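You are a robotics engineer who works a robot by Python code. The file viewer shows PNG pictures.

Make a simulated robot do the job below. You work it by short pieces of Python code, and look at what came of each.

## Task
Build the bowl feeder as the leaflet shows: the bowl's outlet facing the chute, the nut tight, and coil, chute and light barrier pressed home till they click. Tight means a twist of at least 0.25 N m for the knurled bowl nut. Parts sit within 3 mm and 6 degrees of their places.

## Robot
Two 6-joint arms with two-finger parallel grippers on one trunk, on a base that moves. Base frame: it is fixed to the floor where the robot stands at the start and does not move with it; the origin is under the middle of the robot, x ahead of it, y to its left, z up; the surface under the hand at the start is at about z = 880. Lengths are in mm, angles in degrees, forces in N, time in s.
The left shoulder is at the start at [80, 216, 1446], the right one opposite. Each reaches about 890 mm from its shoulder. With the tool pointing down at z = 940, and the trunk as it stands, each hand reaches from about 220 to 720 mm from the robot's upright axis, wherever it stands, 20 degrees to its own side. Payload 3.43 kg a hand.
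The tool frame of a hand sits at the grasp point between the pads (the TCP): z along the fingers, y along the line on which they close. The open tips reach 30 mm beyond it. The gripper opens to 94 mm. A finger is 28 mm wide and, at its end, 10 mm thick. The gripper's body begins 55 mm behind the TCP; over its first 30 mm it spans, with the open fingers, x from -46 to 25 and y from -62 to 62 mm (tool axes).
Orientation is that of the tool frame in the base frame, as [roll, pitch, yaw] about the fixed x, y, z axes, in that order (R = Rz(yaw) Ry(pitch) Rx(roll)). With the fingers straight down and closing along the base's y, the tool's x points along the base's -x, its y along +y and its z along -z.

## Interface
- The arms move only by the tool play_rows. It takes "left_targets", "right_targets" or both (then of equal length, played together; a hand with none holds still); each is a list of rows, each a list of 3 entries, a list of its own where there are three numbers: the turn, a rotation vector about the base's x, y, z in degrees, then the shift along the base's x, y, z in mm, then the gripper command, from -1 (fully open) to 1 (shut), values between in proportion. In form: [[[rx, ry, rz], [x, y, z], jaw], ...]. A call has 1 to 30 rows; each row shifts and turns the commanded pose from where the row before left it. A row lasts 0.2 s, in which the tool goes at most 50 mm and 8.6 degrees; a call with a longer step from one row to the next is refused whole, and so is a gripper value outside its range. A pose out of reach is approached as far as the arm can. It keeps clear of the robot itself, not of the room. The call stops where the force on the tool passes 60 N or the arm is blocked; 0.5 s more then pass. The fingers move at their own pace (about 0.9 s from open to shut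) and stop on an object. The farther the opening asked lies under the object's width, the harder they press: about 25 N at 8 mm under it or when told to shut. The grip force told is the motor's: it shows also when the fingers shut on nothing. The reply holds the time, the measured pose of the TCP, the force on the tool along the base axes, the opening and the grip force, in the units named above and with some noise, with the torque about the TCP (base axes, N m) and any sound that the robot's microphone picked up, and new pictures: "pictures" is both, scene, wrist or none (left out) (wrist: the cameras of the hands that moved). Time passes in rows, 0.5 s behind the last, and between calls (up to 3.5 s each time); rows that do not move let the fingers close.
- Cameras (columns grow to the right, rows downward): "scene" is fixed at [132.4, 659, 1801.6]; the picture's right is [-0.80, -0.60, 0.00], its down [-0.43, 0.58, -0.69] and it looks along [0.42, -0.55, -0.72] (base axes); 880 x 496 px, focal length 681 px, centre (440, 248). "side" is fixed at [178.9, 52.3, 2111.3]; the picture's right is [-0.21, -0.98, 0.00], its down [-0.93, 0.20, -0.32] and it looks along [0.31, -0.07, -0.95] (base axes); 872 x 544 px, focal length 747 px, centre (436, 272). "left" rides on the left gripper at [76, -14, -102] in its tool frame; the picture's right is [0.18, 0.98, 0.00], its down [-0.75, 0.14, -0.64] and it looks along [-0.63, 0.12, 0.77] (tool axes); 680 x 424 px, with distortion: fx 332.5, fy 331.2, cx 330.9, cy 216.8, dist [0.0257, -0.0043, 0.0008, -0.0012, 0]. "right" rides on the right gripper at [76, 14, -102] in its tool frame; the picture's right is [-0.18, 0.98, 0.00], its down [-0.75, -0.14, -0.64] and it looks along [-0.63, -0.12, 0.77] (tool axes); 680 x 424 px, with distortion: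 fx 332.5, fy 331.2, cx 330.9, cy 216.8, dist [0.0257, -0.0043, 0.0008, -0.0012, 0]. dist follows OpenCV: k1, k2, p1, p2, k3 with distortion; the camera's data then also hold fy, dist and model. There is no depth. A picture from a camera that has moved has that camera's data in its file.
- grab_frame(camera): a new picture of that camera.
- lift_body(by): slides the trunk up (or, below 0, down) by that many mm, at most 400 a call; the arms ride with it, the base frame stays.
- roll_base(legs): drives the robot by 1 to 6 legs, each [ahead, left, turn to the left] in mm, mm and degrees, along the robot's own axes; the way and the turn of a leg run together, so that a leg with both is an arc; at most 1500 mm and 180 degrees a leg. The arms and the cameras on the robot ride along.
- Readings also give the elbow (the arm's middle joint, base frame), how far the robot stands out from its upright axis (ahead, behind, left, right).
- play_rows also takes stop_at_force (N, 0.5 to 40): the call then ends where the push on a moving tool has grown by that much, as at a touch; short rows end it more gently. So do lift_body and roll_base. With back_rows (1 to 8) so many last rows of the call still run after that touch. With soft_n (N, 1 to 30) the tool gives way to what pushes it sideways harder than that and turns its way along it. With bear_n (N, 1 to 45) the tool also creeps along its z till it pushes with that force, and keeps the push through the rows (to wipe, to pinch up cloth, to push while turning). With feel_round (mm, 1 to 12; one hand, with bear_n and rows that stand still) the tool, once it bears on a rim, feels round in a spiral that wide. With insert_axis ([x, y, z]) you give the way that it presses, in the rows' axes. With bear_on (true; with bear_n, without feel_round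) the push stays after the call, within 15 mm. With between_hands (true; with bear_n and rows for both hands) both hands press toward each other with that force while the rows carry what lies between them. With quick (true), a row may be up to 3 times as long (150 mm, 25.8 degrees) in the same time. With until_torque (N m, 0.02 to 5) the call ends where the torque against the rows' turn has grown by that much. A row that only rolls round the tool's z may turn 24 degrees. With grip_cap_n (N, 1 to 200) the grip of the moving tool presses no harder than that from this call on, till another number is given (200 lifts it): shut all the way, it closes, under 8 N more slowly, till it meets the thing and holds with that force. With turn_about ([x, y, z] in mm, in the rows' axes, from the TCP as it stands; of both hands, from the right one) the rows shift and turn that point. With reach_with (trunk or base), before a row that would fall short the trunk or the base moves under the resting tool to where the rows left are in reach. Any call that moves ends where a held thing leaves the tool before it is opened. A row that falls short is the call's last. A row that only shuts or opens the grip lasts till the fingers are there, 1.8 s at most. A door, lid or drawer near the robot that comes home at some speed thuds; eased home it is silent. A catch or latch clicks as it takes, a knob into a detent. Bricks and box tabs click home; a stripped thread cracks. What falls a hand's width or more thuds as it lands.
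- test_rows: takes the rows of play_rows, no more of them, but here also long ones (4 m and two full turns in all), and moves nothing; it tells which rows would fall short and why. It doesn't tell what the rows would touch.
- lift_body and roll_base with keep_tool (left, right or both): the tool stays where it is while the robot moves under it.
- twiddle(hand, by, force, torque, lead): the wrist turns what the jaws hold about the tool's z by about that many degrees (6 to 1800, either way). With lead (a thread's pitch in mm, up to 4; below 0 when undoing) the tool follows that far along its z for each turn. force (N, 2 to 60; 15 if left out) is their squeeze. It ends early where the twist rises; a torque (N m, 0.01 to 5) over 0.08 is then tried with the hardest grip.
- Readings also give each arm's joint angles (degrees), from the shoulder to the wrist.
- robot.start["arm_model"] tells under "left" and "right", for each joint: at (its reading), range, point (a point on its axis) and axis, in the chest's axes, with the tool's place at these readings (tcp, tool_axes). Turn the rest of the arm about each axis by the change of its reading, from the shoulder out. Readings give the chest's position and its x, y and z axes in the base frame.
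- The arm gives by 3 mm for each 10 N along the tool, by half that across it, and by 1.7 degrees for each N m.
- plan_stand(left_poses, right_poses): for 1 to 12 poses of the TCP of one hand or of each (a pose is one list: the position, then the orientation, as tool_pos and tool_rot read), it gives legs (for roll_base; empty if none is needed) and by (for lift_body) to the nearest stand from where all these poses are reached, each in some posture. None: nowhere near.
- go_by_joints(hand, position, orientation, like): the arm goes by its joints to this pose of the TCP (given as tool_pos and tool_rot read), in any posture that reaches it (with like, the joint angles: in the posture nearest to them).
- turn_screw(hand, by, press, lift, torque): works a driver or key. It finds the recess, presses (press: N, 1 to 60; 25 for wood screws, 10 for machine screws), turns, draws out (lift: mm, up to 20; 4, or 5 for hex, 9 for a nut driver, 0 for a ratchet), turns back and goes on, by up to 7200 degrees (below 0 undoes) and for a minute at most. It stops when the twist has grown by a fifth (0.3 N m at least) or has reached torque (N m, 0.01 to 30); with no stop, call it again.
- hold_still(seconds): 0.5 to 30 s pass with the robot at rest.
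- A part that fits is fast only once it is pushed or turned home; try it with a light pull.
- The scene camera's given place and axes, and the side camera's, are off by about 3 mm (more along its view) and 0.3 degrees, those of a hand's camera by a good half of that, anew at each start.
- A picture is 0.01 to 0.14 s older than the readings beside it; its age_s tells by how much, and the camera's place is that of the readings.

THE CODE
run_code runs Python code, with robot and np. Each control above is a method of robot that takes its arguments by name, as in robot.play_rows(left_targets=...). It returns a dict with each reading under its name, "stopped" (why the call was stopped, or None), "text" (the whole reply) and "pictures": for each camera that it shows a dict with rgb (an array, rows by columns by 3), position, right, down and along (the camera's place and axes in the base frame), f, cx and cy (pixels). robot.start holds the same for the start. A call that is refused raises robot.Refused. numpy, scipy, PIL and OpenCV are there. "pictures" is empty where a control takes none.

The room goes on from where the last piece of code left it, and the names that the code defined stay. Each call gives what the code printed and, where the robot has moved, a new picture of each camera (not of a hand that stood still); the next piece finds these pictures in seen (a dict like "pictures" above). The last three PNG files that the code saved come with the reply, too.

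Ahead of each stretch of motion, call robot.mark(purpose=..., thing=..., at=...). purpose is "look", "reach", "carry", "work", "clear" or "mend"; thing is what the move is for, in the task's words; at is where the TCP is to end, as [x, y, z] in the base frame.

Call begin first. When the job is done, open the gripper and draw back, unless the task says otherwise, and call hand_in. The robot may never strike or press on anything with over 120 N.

Request:
begin()

```text
The code runs in /workdir/runs/start0.
time: 0.0
left_tool_pos: [525.9, 83.1, 999.8]
left_tool_rot: [-179.9, 0.0, 180.0]
left_contact_force: [-0.3, 0.7, 0.1]
left_torque: [-0.02, -0.02, -0.05]
left_width: 94.1
left_grasp_force: 0.0
left_joint angles: [-16.6, 19.7, 0.0, 92.9, 0.0, -112.6, 16.6]
left_elbow: [229.3, 171.6, 1116.7]
right_tool_pos: [460.3, -438.6, 1000.1]
right_tool_rot: [-179.9, -0.1, 180.0]
right_contact_force: [0.7, -0.1, 0.3]
right_torque: [0.02, -0.01, -0.02]
right_width: 94.1
right_grasp_force: 0.0
right_joint angles: [30.4, 16.2, 0.0, 98.1, 0.0, -114.3, -30.4]
right_elbow: [196.1, -284.2, 1108.6]
trunk travel left (down, up): [-777.0, 63.0]
robot x, y, heading: [3.5, -2.6, 0.1]
stands out: [573.0, 332.0, 304.0, 501.0]
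chest position: [0.7, 0.1, 1445.9]
chest axes: [[1.0, 0.0, -0.0002], [0.0, 1.0, 0.0001], [0.0002, -0.0001, 1.0]]
at 0 s; pictures: scene, right, left, side
```

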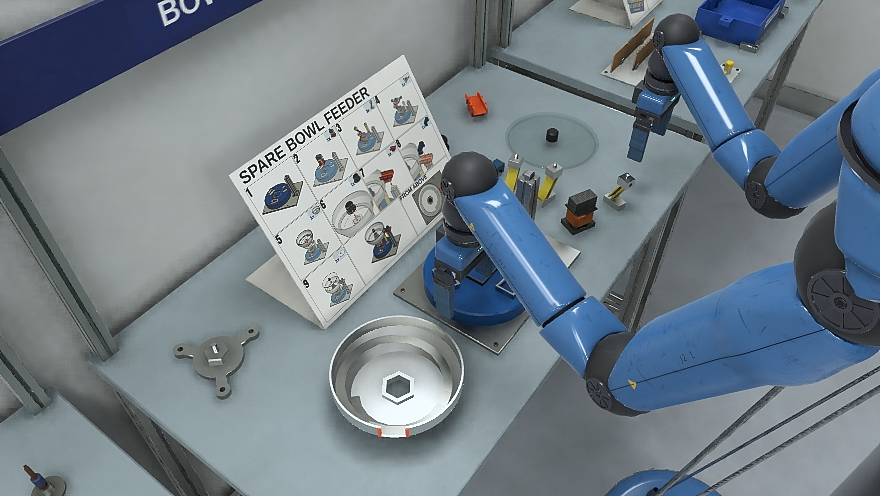

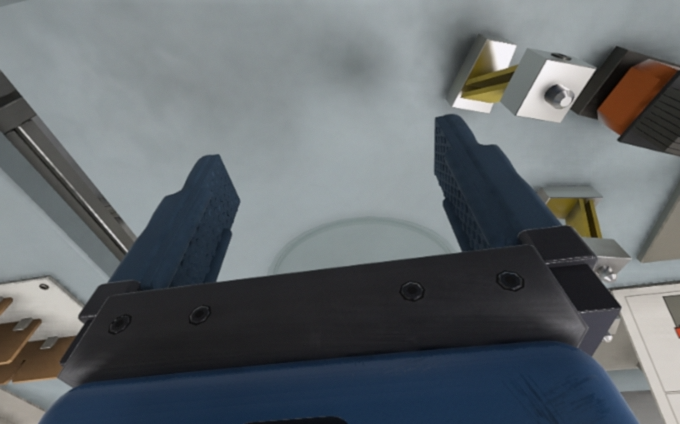

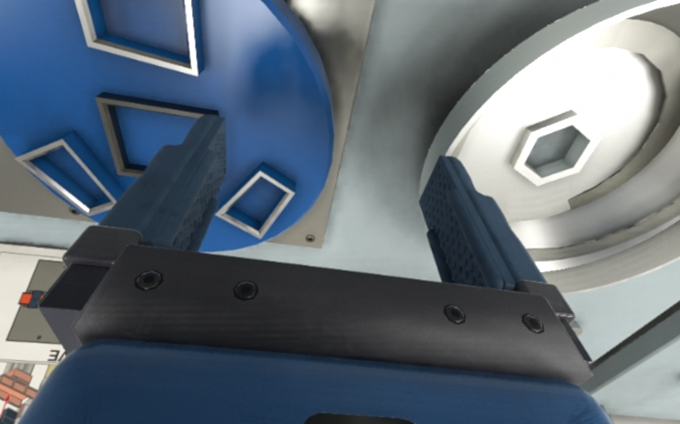

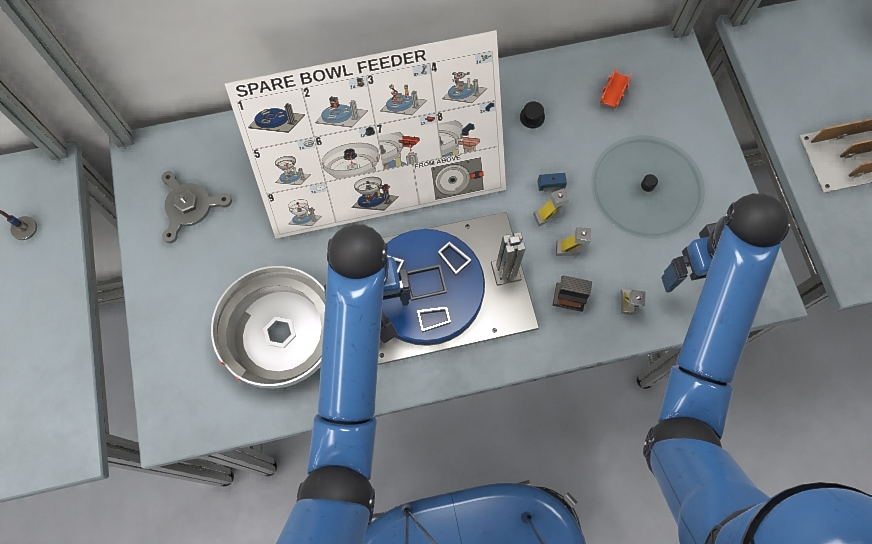

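```python
from PIL import Image
import cv2
print(robot.start.keys())
P=robot.start['pictures']
for k,v in P.items():
    print(k,{a:(b if a!='rgb' else b.shape) for a,b in v.items()})
def crop(rgb,box,s,name):
    im=Image.fromarray(rgb).crop(box); im=im.resize((int(im.width*s),int(im.height*s)),Image.LANCZOS); im.save(name)
crop(P['side']['rgb'],(215,20,515,250),5,'a.png')
crop(P['scene']['rgb'],(220,45,460,335),5,'b.png')
print(robot.start['arm_model'])
```

```text
dict_keys(['stopped', 'text', 'time', 'left_tool_pos', 'left_tool_rot', 'left_contact_force', 'left_torque', 'left_width', 'left_grasp_force', 'left_joint angles', 'left_elbow', 'right_tool_pos', 'right_tool_rot', 'right_contact_force', 'right_torque', 'right_width', 'right_grasp_force', 'right_joint angles', 'right_elbow', 'trunk travel left (down, up)', 'robot x, y, heading', 'stands out', 'chest position', 'chest axes', 'pictures', 'arm_model'])
scene {'position': array([ 132.4,  659. , 1801.6]), 'right': array([-0.7981, -0.6026,  0.    ]), 'down': array([-0.4342,  0.5751, -0.6933]), 'along': array([ 0.4178, -0.5533, -0.7206]), 'f': 681.4, 'cx': 440.0, 'cy': 248.0, 'age_s': 0.082, 'rgb': (496, 880, 3)}
right {'position': array([ 384.7, -425.2, 1102.5]), 'right': array([0.1844, 0.9829, 0.0012]), 'down': array([ 0.7538, -0.1422,  0.6415]), 'along': array([ 0.6307, -0.1174, -0.767 ]), 'f': 332.5, 'cx': 330.9, 'cy': 216.8, 'fy': 331.2, 'dist': array([ 0.0257, -0.0043,  0.0008, -0.0012,  0.    ]), 'model': 'radial', 'age_s': 0.032, 'rgb': (424, 680, 3)}
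left {'position': array([ 449.1,   69.9, 1102.1]), 'right': array([-1.840e-01,  9.829e-01, -4.000e-04]), 'down': array([0.7529, 0.1411, 0.6429]), 'along': array([ 0.6319,  0.118 , -0.766 ]), 'f': 332.5, 'cx': 330.9, 'cy': 216.8, 'fy': 331.2, 'dist': array([ 0.0257, -0.0043,  0.0008, -0.0012,  0.    ]), 'model': 'radial', 'age_s': 0.042, 'rgb': (424, 680, 3)}
side {'position': array([ 178.9,   52.3, 2111.3]), 'right': array([-0.2065, -0.9784,  0.    ]), 'down': array([-0.9267,  0.1956, -0.3208]), 'along': array([ 0.3139, -0.0663, -0.9471]), 'f': 747.3, 'cx': 436.0, 'cy': 272.0, 'age_s': 0.071, 'rgb': (544, 872, 3)}
{'left': {'at': [-16.58, 19.69, 0.0, 92.9, 0.0, -112.58, 16.58], 'range': [[-107.0, 107.0], [-66.0, 124.0], [0.0, 0.0], [2.0, 147.0], [-164.0, 164.0], [-115.0, 115.0], [-172.0, 172.0]], 'point': [[79.6, 215.7, 102.1], [79.7, 215.7, 0.2], [114.8, 205.3, -102.2], [230.2, 170.9, -328.5], [333.7, 140.1, -323.7], [524.8, 83.2, -240.7], [524.8, 83.2, -310.7]], 'axis': [[-0.0002, 0.0001, 1.0], [-0.2854, -0.9584, 0.0], [0.0, 0.0, 0.0], [-0.2854, -0.9584, 0.0], [-0.8848, 0.2635, -0.3843], [-0.2854, -0.9584, 0.0], [-0.0003, 0.0001, 1.0]], 'slides': [False, False, False, False, False, False, False], 'tcp': [524.8, 83.2, -445.7], 'tool_axes': [[-1.0, -0.0001, -0.0003], [-0.0001, 1.0, -0.0001], [0.0003, -0.0001, -1.0]]}, 'right': {'at': [30.42, 16.2, 0.0, 98.06, -0.01, -114.26, -30.41], 'range': [[-107.0, 107.0], [-66.0, 124.0], [0.0, 0.0], [2.0, 147.0], [-164.0, 164.0], [-115.0, 115.0], [-172.0, 172.0]], 'point': [[79.6, -215.5, 102.1], [79.7, -215.5, 0.2], [105.8, -230.9, -104.2], [197.6, -284.7, -337.5], [290.6, -339.3, -329.4], [460.4, -439.0, -240.6], [460.4, -439.0, -310.6]], 'axis': [[0.0002, -0.0001, -1.0], [-0.5063, -0.8624, -0.0001], [0.0, 0.0, 0.0], [-0.5063, -0.8624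, -0.0001], [0.7861, -0.4615, 0.4111], [-0.5063, -0.8624, 0.0], [0.0002, -0.0002, -1.0]], 'slides': [False, False, False, False, False, False, False], 'tcp': [460.4, -439.0, -445.6], 'tool_axes': [[-1.0, 0.0001, -0.0002], [0.0001, 1.0, -0.0002], [0.0002, -0.0002, -1.0]]}}
at 0 s; pictures: a.png, b.png
```

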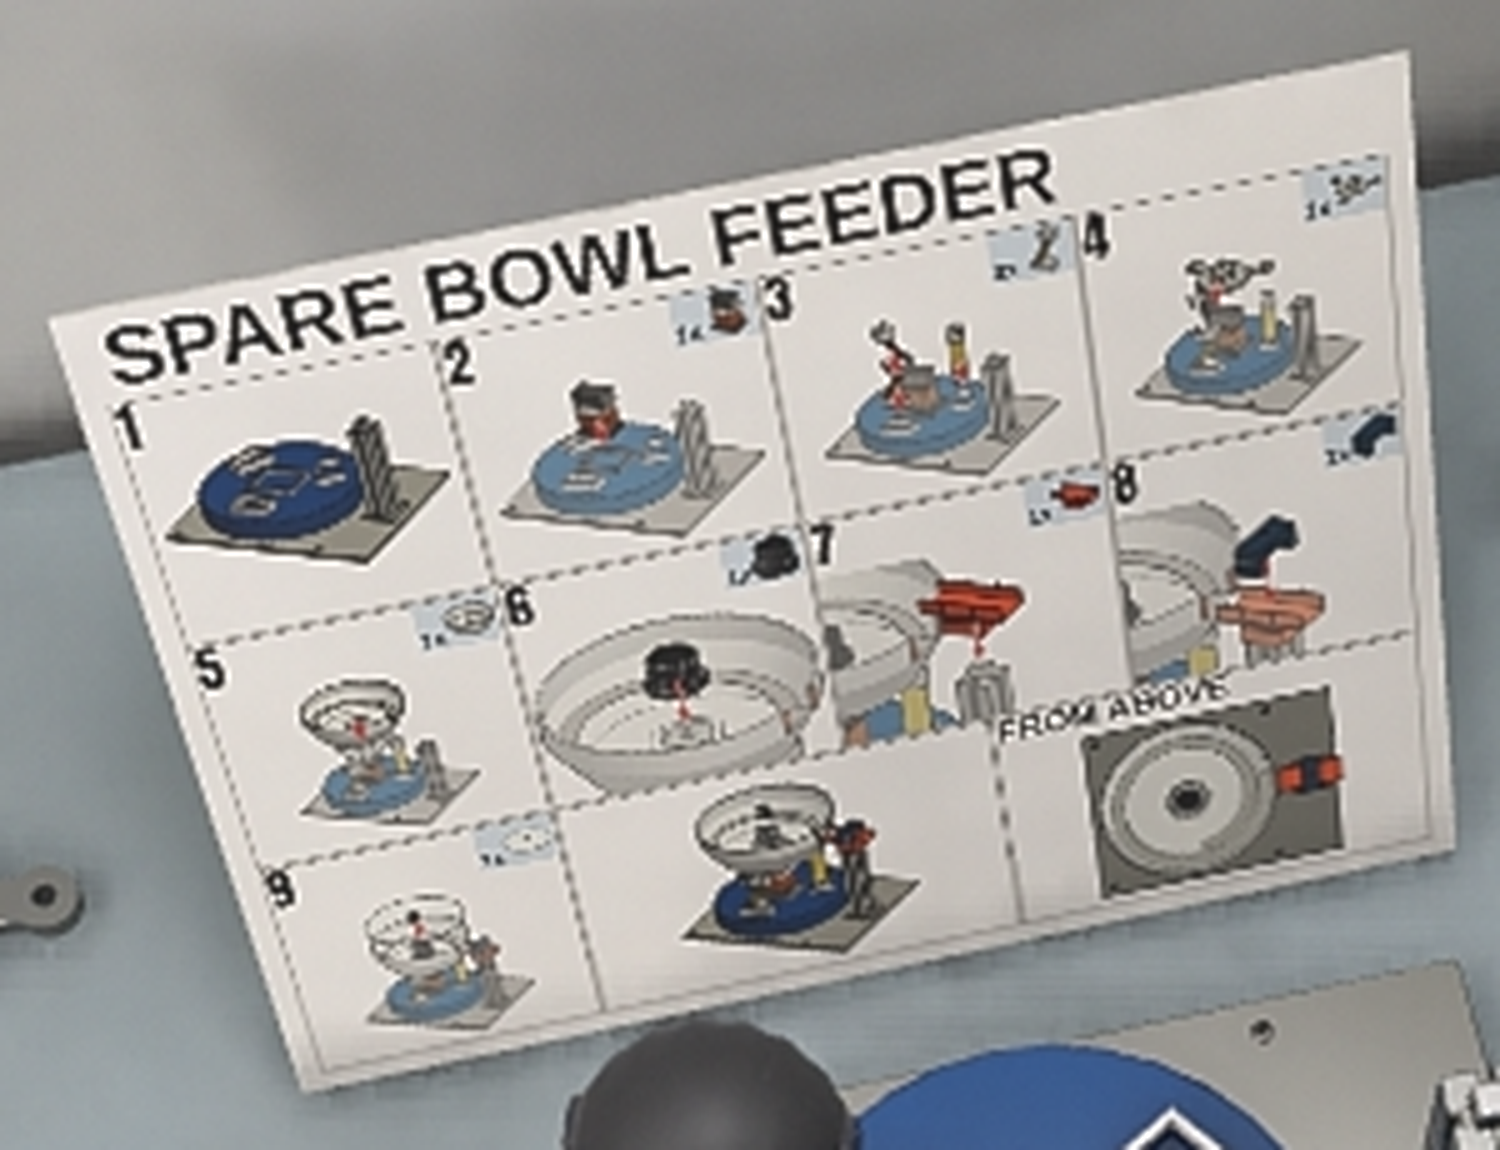

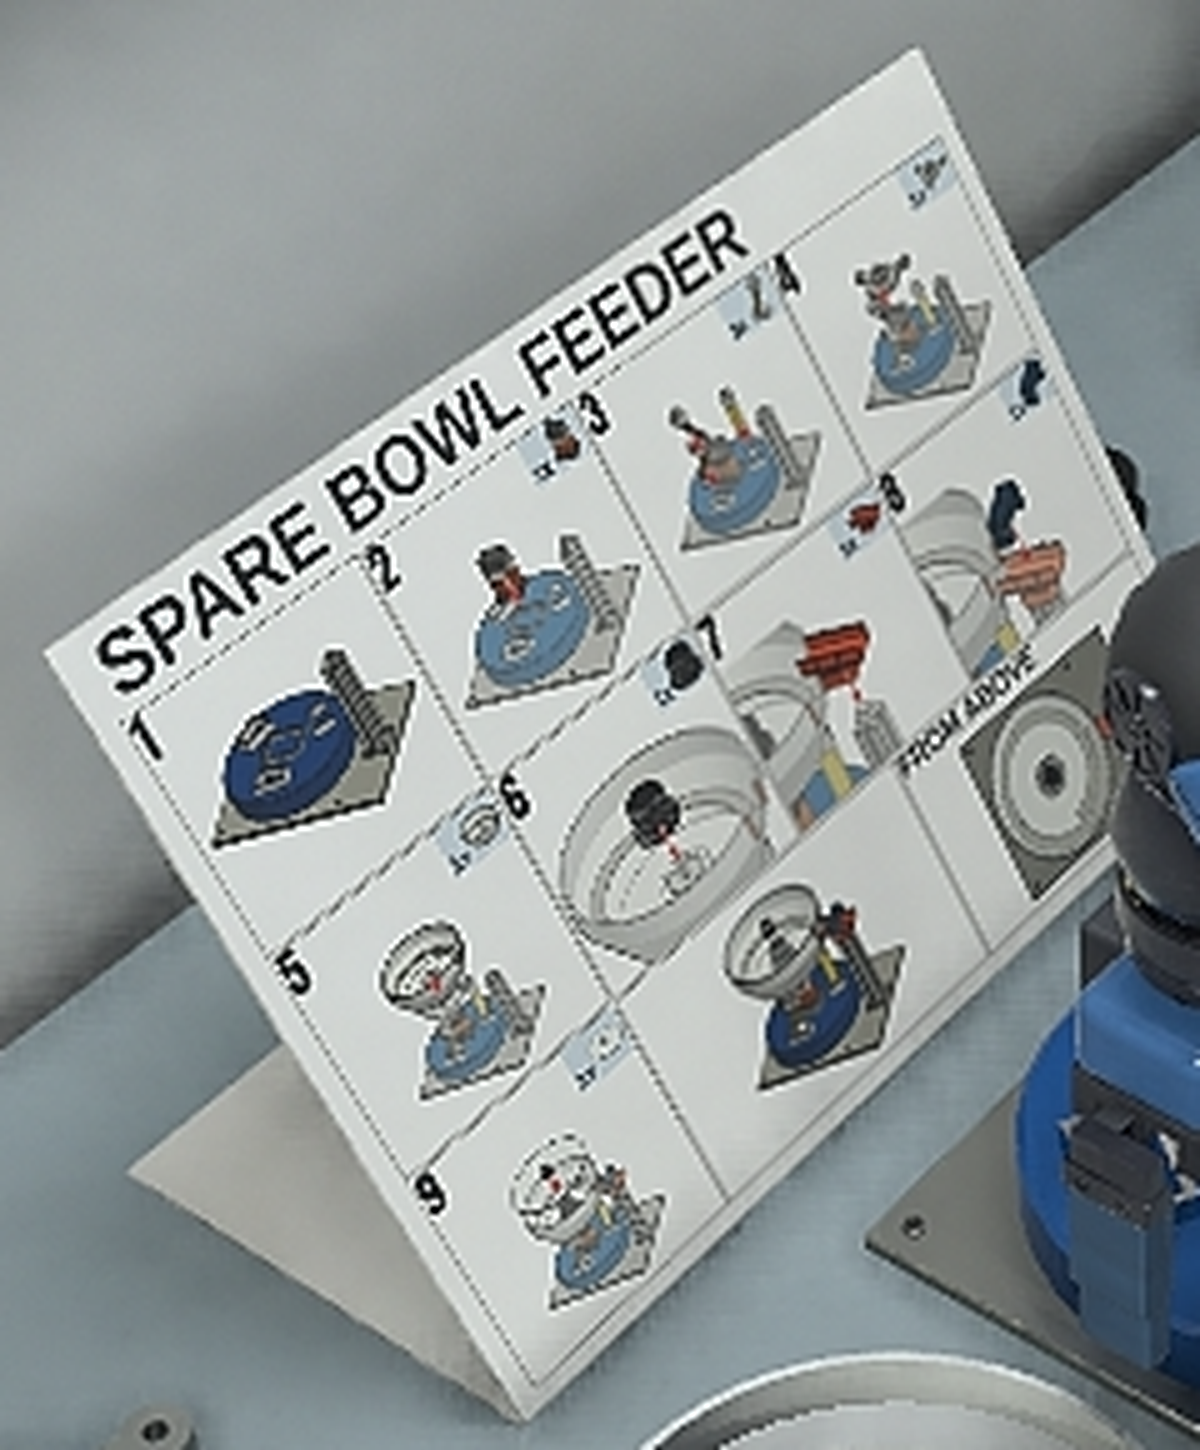

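```python
def avg(cam,n=6):
    fs=[robot.grab_frame(camera=cam) for i in range(n)]
    ps=[f['pictures'][cam] if 'pictures' in f else f for f in fs]
    p=dict(ps[-1]); p['rgb']=np.mean([q['rgb'].astype(float) for q in ps],0).round().astype(np.uint8)
    return p
S0=avg('side'); C0=avg('scene'); L0=avg('left'); R0=avg('right')
crop(S0['rgb'],(490,150,690,330),7,'a.png')
crop(C0['rgb'],(450,80,660,260),7,'b.png')
crop(S0['rgb'],(370,200,550,370),7,'c.png')
```

```text
at 0 s; pictures: a.png, b.png, c.png
```

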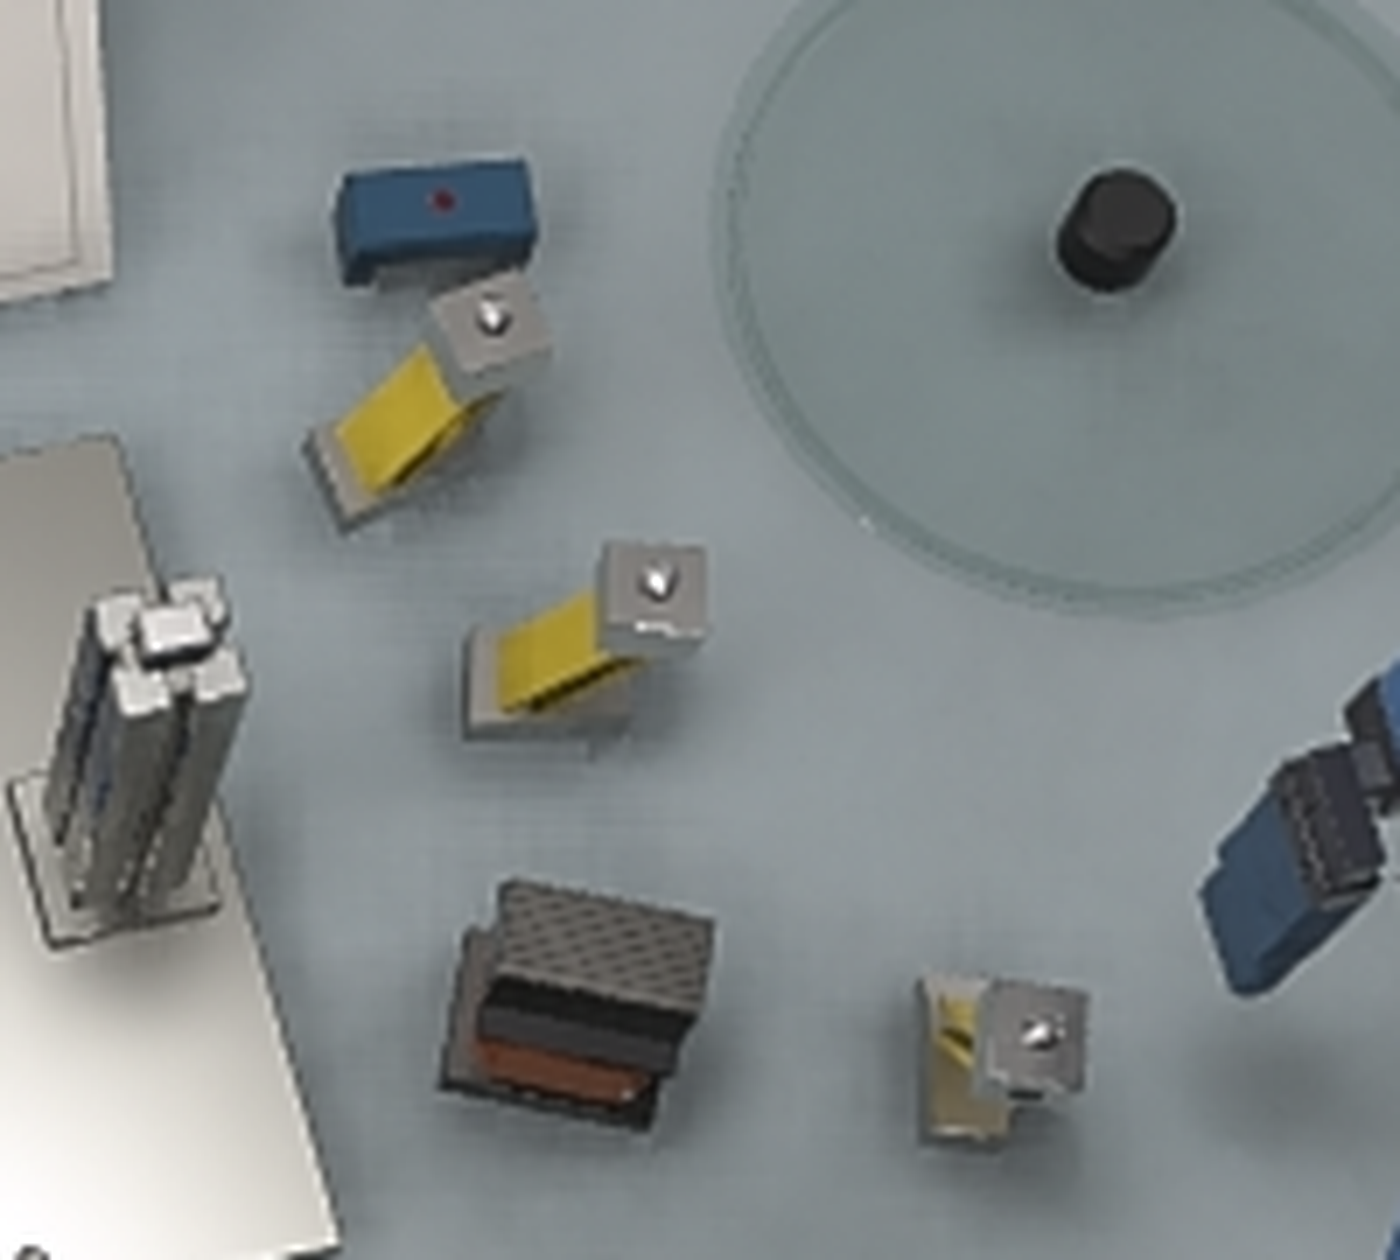

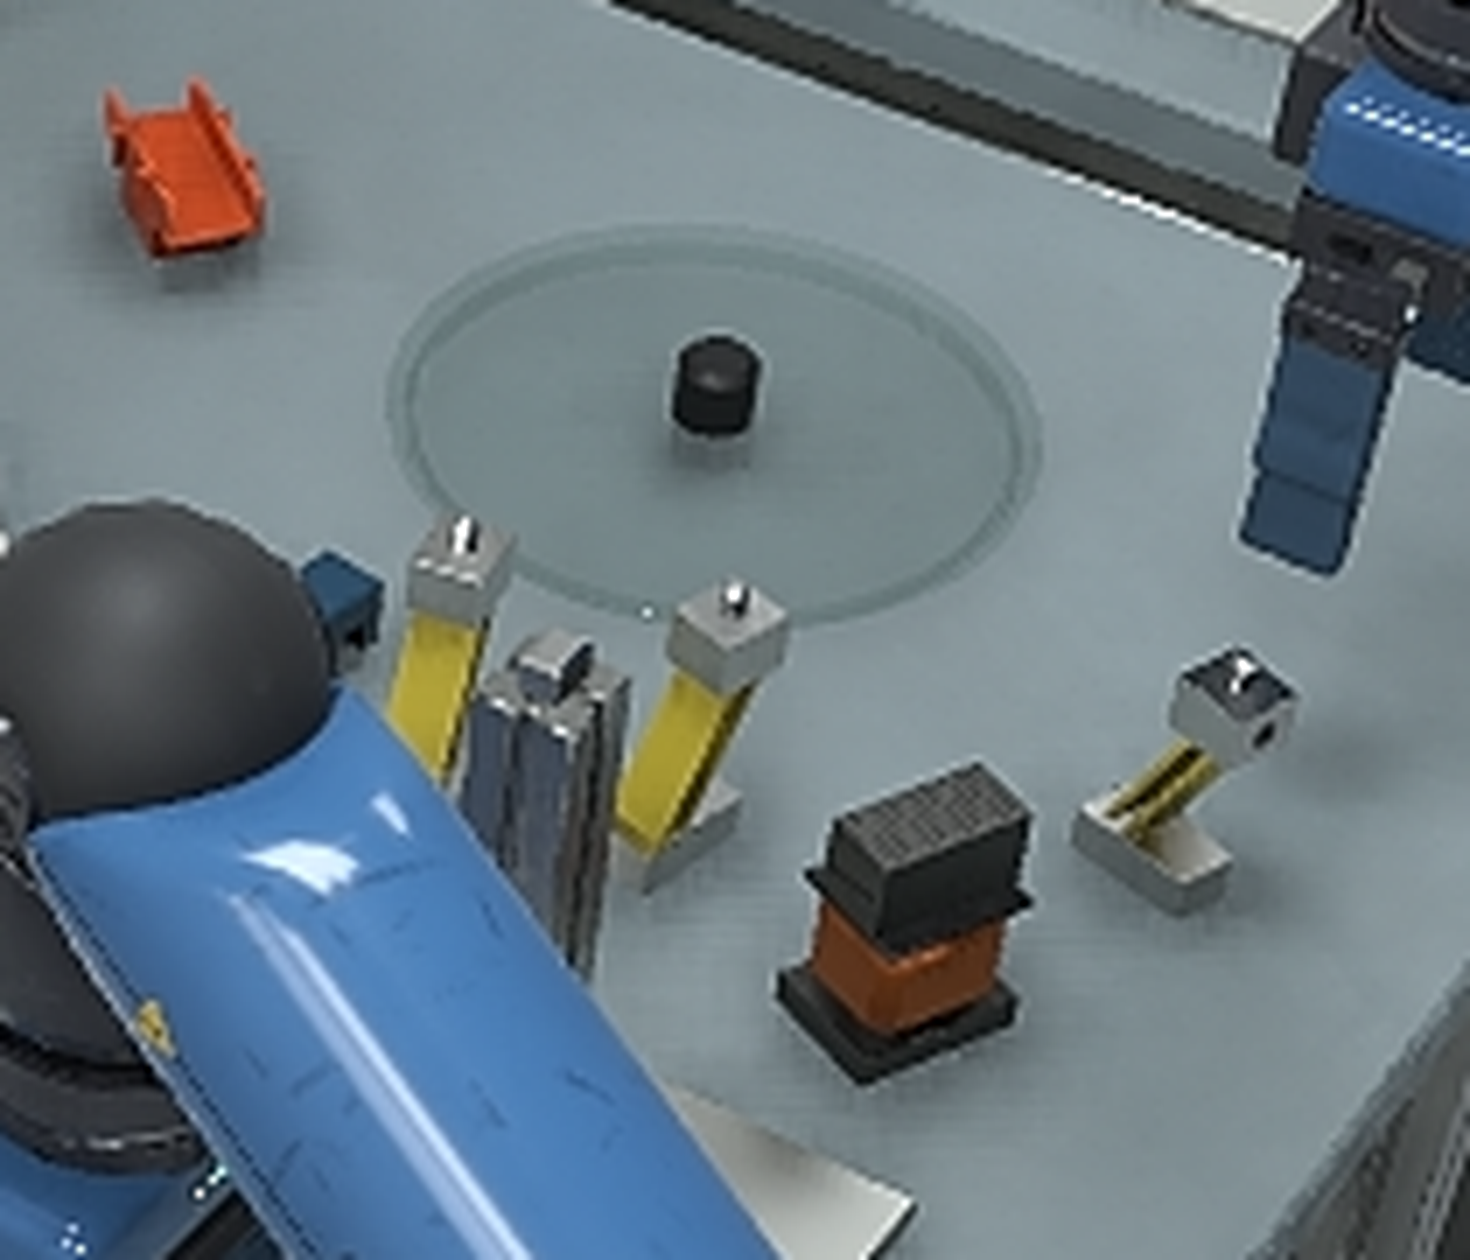

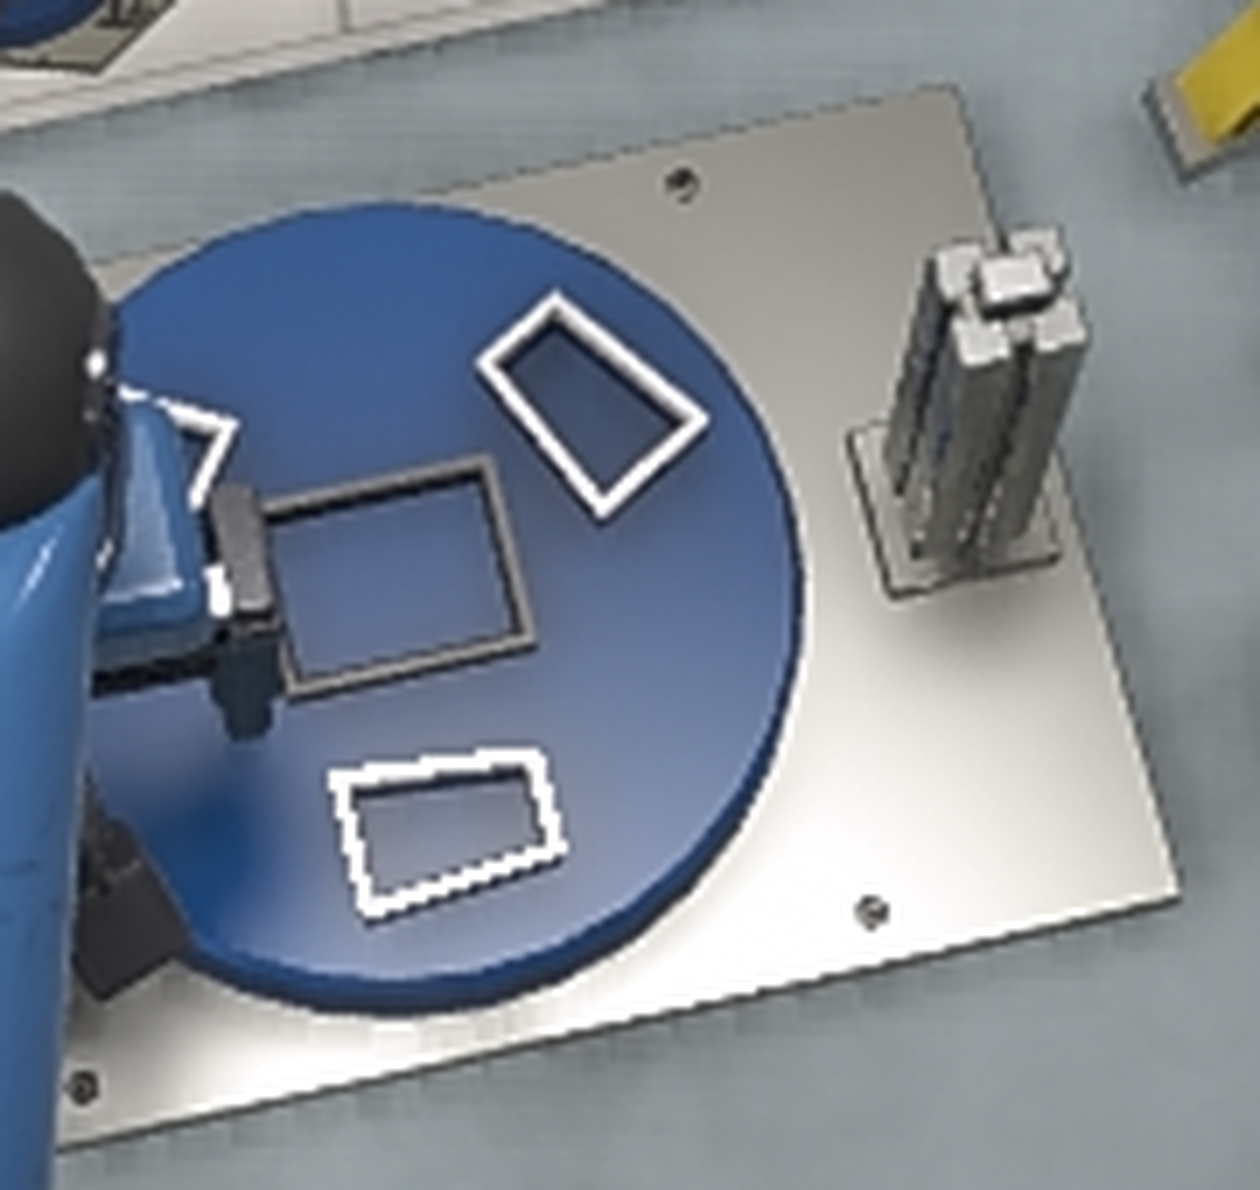

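```python
def montage(items,name,H=700):
    ims=[]
    for rgb,box in items:
        im=Image.fromarray(rgb).crop(box); s=H/im.height
        ims.append(im.resize((int(im.width*s),H),Image.LANCZOS))
    W=sum(i.width for i in ims); o=Image.new('RGB',(W,H)); x=0
    for i in ims: o.paste(i,(x,0)); x+=i.width
    o.save(name)
montage([(S0['rgb'],(150,160,240,250)),(C0['rgb'],(168,315,268,405))],'a.png',720)
montage([(S0['rgb'],(200,255,340,395)),(C0['rgb'],(320,305,470,445))],'b.png',840)
crop(R0['rgb'],(420,10,680,350),4,'c.png')
```

```text
at 0 s; pictures: a.png, b.png, c.png
```

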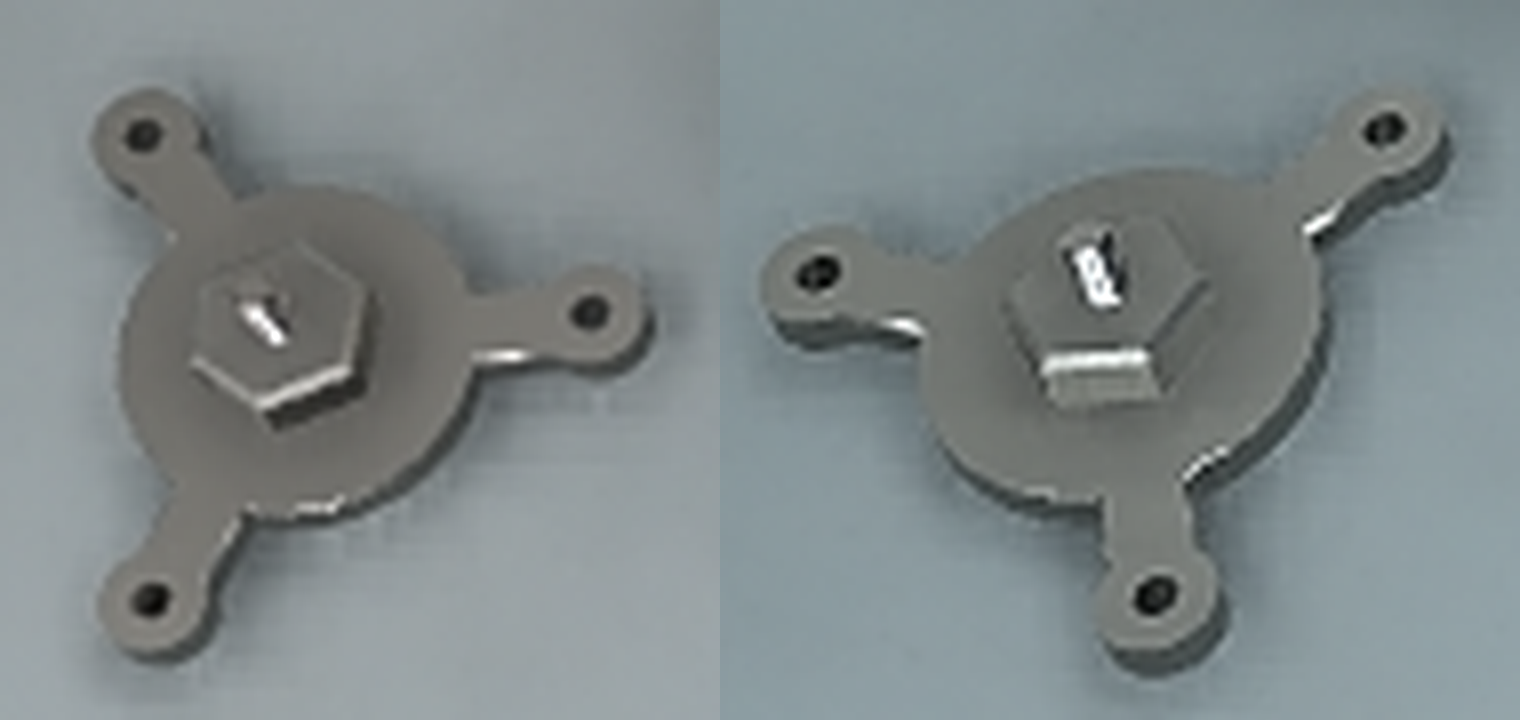

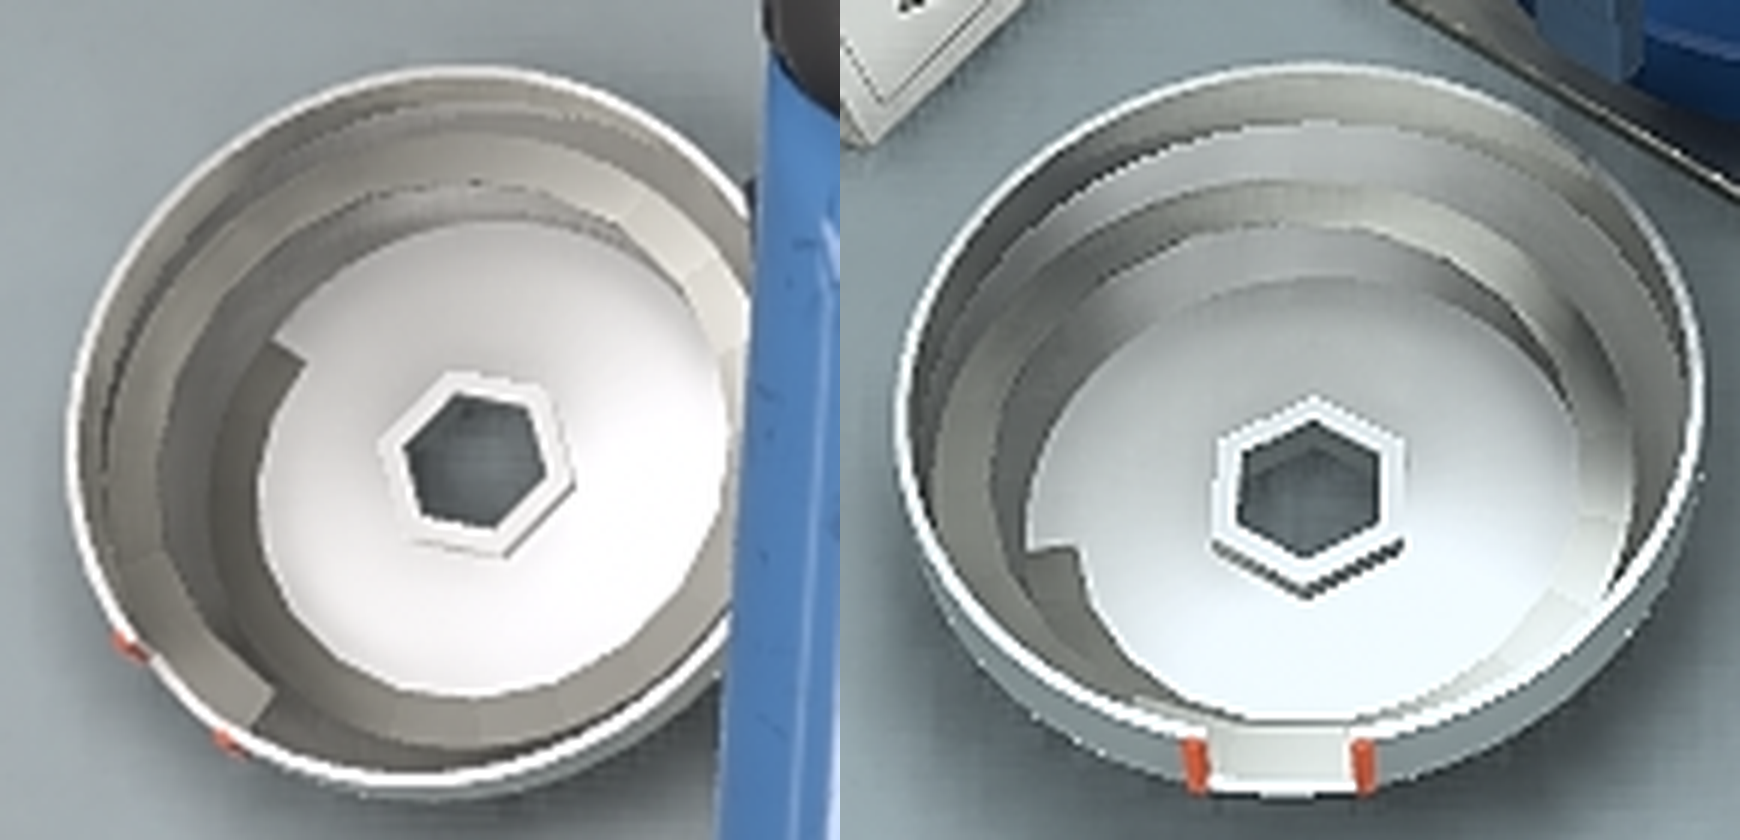

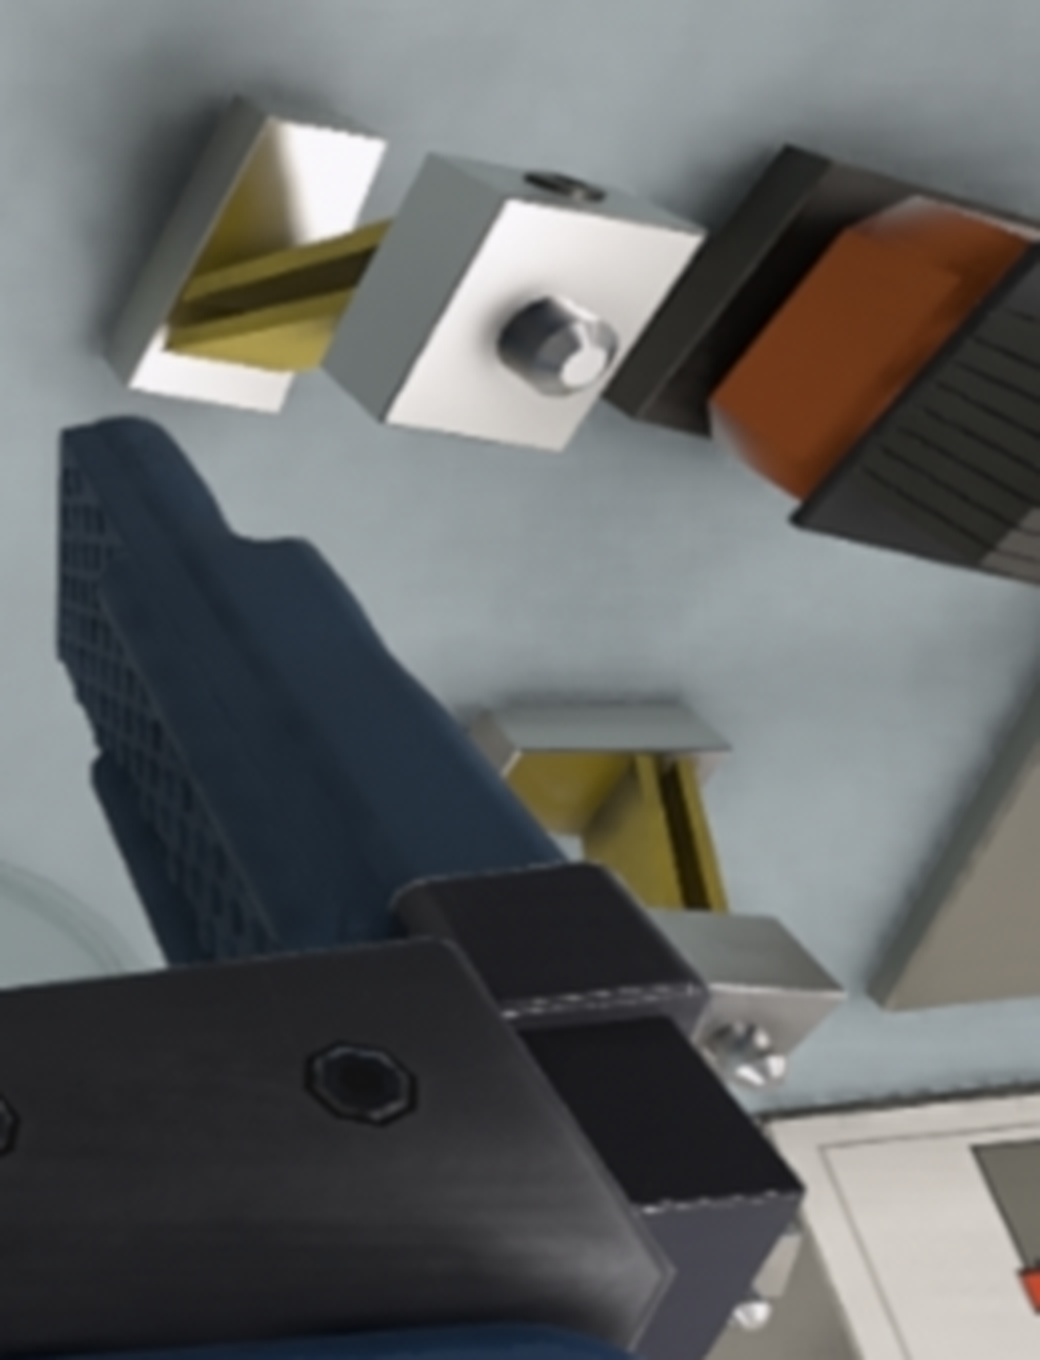

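```python
from scipy.spatial.transform import Rotation as Rot
from scipy.optimize import least_squares
from PIL import ImageDraw
np.set_printoptions(precision=2,suppress=True,linewidth=150)
def camR(p):
    M=np.array([p['right'],p['down'],p['along']],float); U,_,Vt=np.linalg.svd(M); return U@Vt
def proj(p,X):
    X=np.atleast_2d(np.array(X,float)); c=(X-p['position'])@camR(p).T
    x=c[:,0]/c[:,2]; y=c[:,1]/c[:,2]
    if 'dist' in p:
        k1,k2,p1,p2,k3=p['dist']; r2=x*x+y*y; f=1+k1*r2+k2*r2**2
        x,y=x*f+2*p1*x*y+p2*(r2+2*x*x), y*f+p1*(r2+2*y*y)+2*p2*x*y
    return np.stack([p['f']*x+p['cx'],p.get('fy',p['f'])*y+p['cy']],1)
def ray(p,uv):
    x=(uv[0]-p['cx'])/p['f']; y=(uv[1]-p['cy'])/p.get('fy',p['f'])
    if 'dist' in p:
        k1,k2,p1,p2,k3=p['dist']; x0,y0=x,y
        for i in range(20):
            r2=x*x+y*y; f=1+k1*r2+k2*r2**2
            x,y=(x0-2*p1*x*y-p2*(r2+2*x*x))/f,(y0-p1*(r2+2*y*y)-2*p2*x*y)/f
    d=camR(p).T@np.array([x,y,1]); return d/np.linalg.norm(d)
def onz(p,uv,z):
    d=ray(p,uv); o=np.array(p['position']); return o+d*(z-o[2])/d[2]
def tri(*obs):
    A=np.zeros((3,3)); b=np.zeros(3)
    for p,uv in obs:
        d=ray(p,uv); M=np.eye(3)-np.outer(d,d); A+=M; b+=M@p['position']
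    X=np.linalg.solve(A,b)
    res=[np.linalg.norm(np.cross(ray(p,uv),X-p['position'])) for p,uv in obs]
    return X,np.array(res)
def cp(o,s): return lambda x,y:(o[0]+x/s,o[1]+y/s)
sa=cp((490,150),7); cb=cp((450,80),7); sc=cp((370,200),7); rc=cp((420,10),4)
print('pinA',tri((S0,sa(1043,1027)),(C0,cb(1243,660))), tri((S0,sa(1043,1027)),(R0,rc(583,365))))
print('pinB',tri((S0,sa(660,572)),(C0,cb(735,585))), tri((S0,sa(660,572)),(R0,rc(765,1075))))
print('pinC',tri((S0,sa(494,308)),(C0,cb(464,520))))
print('headA c1',tri((S0,sa(1085,1090)),(C0,cb(1298,692)),(R0,rc(508,200))))
print('coil top',[tri((S0,sa(*a)),(C0,cb(*b))) for a,b in [((508,880),(833,820)),((716,917),(978,762)),((698,1012),(1032,812)),((492,975),(886,872))]])
print('coil foot bottom',tri((S0,sa(440,1090)),(C0,cb(863,1085))),tri((S0,sa(650,1130)),(C0,cb(1015,1022))),tri((S0,sa(650,1130)),(R0,rc(786,146))))
print('plate corner',tri((S0,sc(1180,895)),(C0,cb(916,1202))))
print('post top',tri((S0,sa(175,625)),(C0,cb(552,650))))
print('knob top',tri((S0,sa(1125,212)),(C0,cb(718,365))))
s1=cp((150,160),8); c1=cp((168,315),8)
for a,b in [((144,135),(819-720,272)),((590,313),(1384-720,130)),((151,600),(1155-720,595))]:
    print('spider hole',tri((S0,s1(*a)),(C0,c1(*b))))
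print('stud top',tri((S0,s1(255,283)),(C0,c1(1085-720,235))))
print('hex',tri((S0,s1(262,410)),(C0,c1(1146-720,355))),tri((S0,s1(192,360)),(C0,c1(1042-720,358))))
crop(L0['rgb'],(0,0,380,290),4,'a.png')
montage([(S0['rgb'],(590,60,645,120)),(C0['rgb'],(455,82,500,127)),],'b.png',780)
montage([(S0['rgb'],(510,92,555,137)),(S0['rgb'],(365,95,505,205)),],'c.png',780)
```

```text
pinA (array([ 444.7 , -331.28,  983.47]), array([1.67, 1.67])) (array([ 452.78, -338.37,  964.02]), array([1.79, 1.79]))
pinB (array([ 568.27, -276.36,  984.32]), array([1.9, 1.9])) (array([ 577.93, -282.55,  965.5 ]), array([1.36, 1.36]))
pinC (array([ 641.43, -256.04,  984.26]), array([1.46, 1.46]))
headA c1 (array([ 434.41, -347.44,  963.86]), array([4.44, 3.71, 2.85]))
coil top [(array([ 507.36, -226.37,  968.  ]), array([2.07, 2.07])), (array([ 488.99, -271.21,  966.58]), array([2.29, 2.29])), (array([ 467.53, -260.6 ,  967.9 ]), array([2.23, 2.23])), (array([ 486.11, -216.75,  968.2 ]), array([1.85, 1.85]))]
coil foot bottom (array([ 479.84, -213.8 ,  896.55]), array([1.96, 1.96])) (array([ 459.56, -261.01,  895.56]), array([2.32, 2.32])) (array([ 466.49, -264.98,  879.82]), array([0.9, 0.9]))
plate corner (array([ 446.09, -179.71,  901.19]), array([2.31, 2.31]))
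post top (array([ 554.94, -150.35, 1051.93]), array([1.56, 1.56]))
knob top (array([ 658.13, -433.39,  924.71]), array([2.09, 2.09]))
spider hole (array([852.99, 398.44, 901.2 ]), array([1.32, 1.32]))
spider hole (array([788.96, 306.09, 901.59]), array([1.32, 1.32]))
spider hole (array([741.04, 407.55, 900.85]), array([1.39, 1.39]))
stud top (array([796.17, 369.89, 929.97]), array([1.74, 1.74]))
hex (array([775.04, 376.16, 914.06]), array([0.74, 0.74])) (array([789.19, 389.42, 915.94]), array([0.64, 0.64]))
at 0 s; pictures: a.png, b.png, c.png
```

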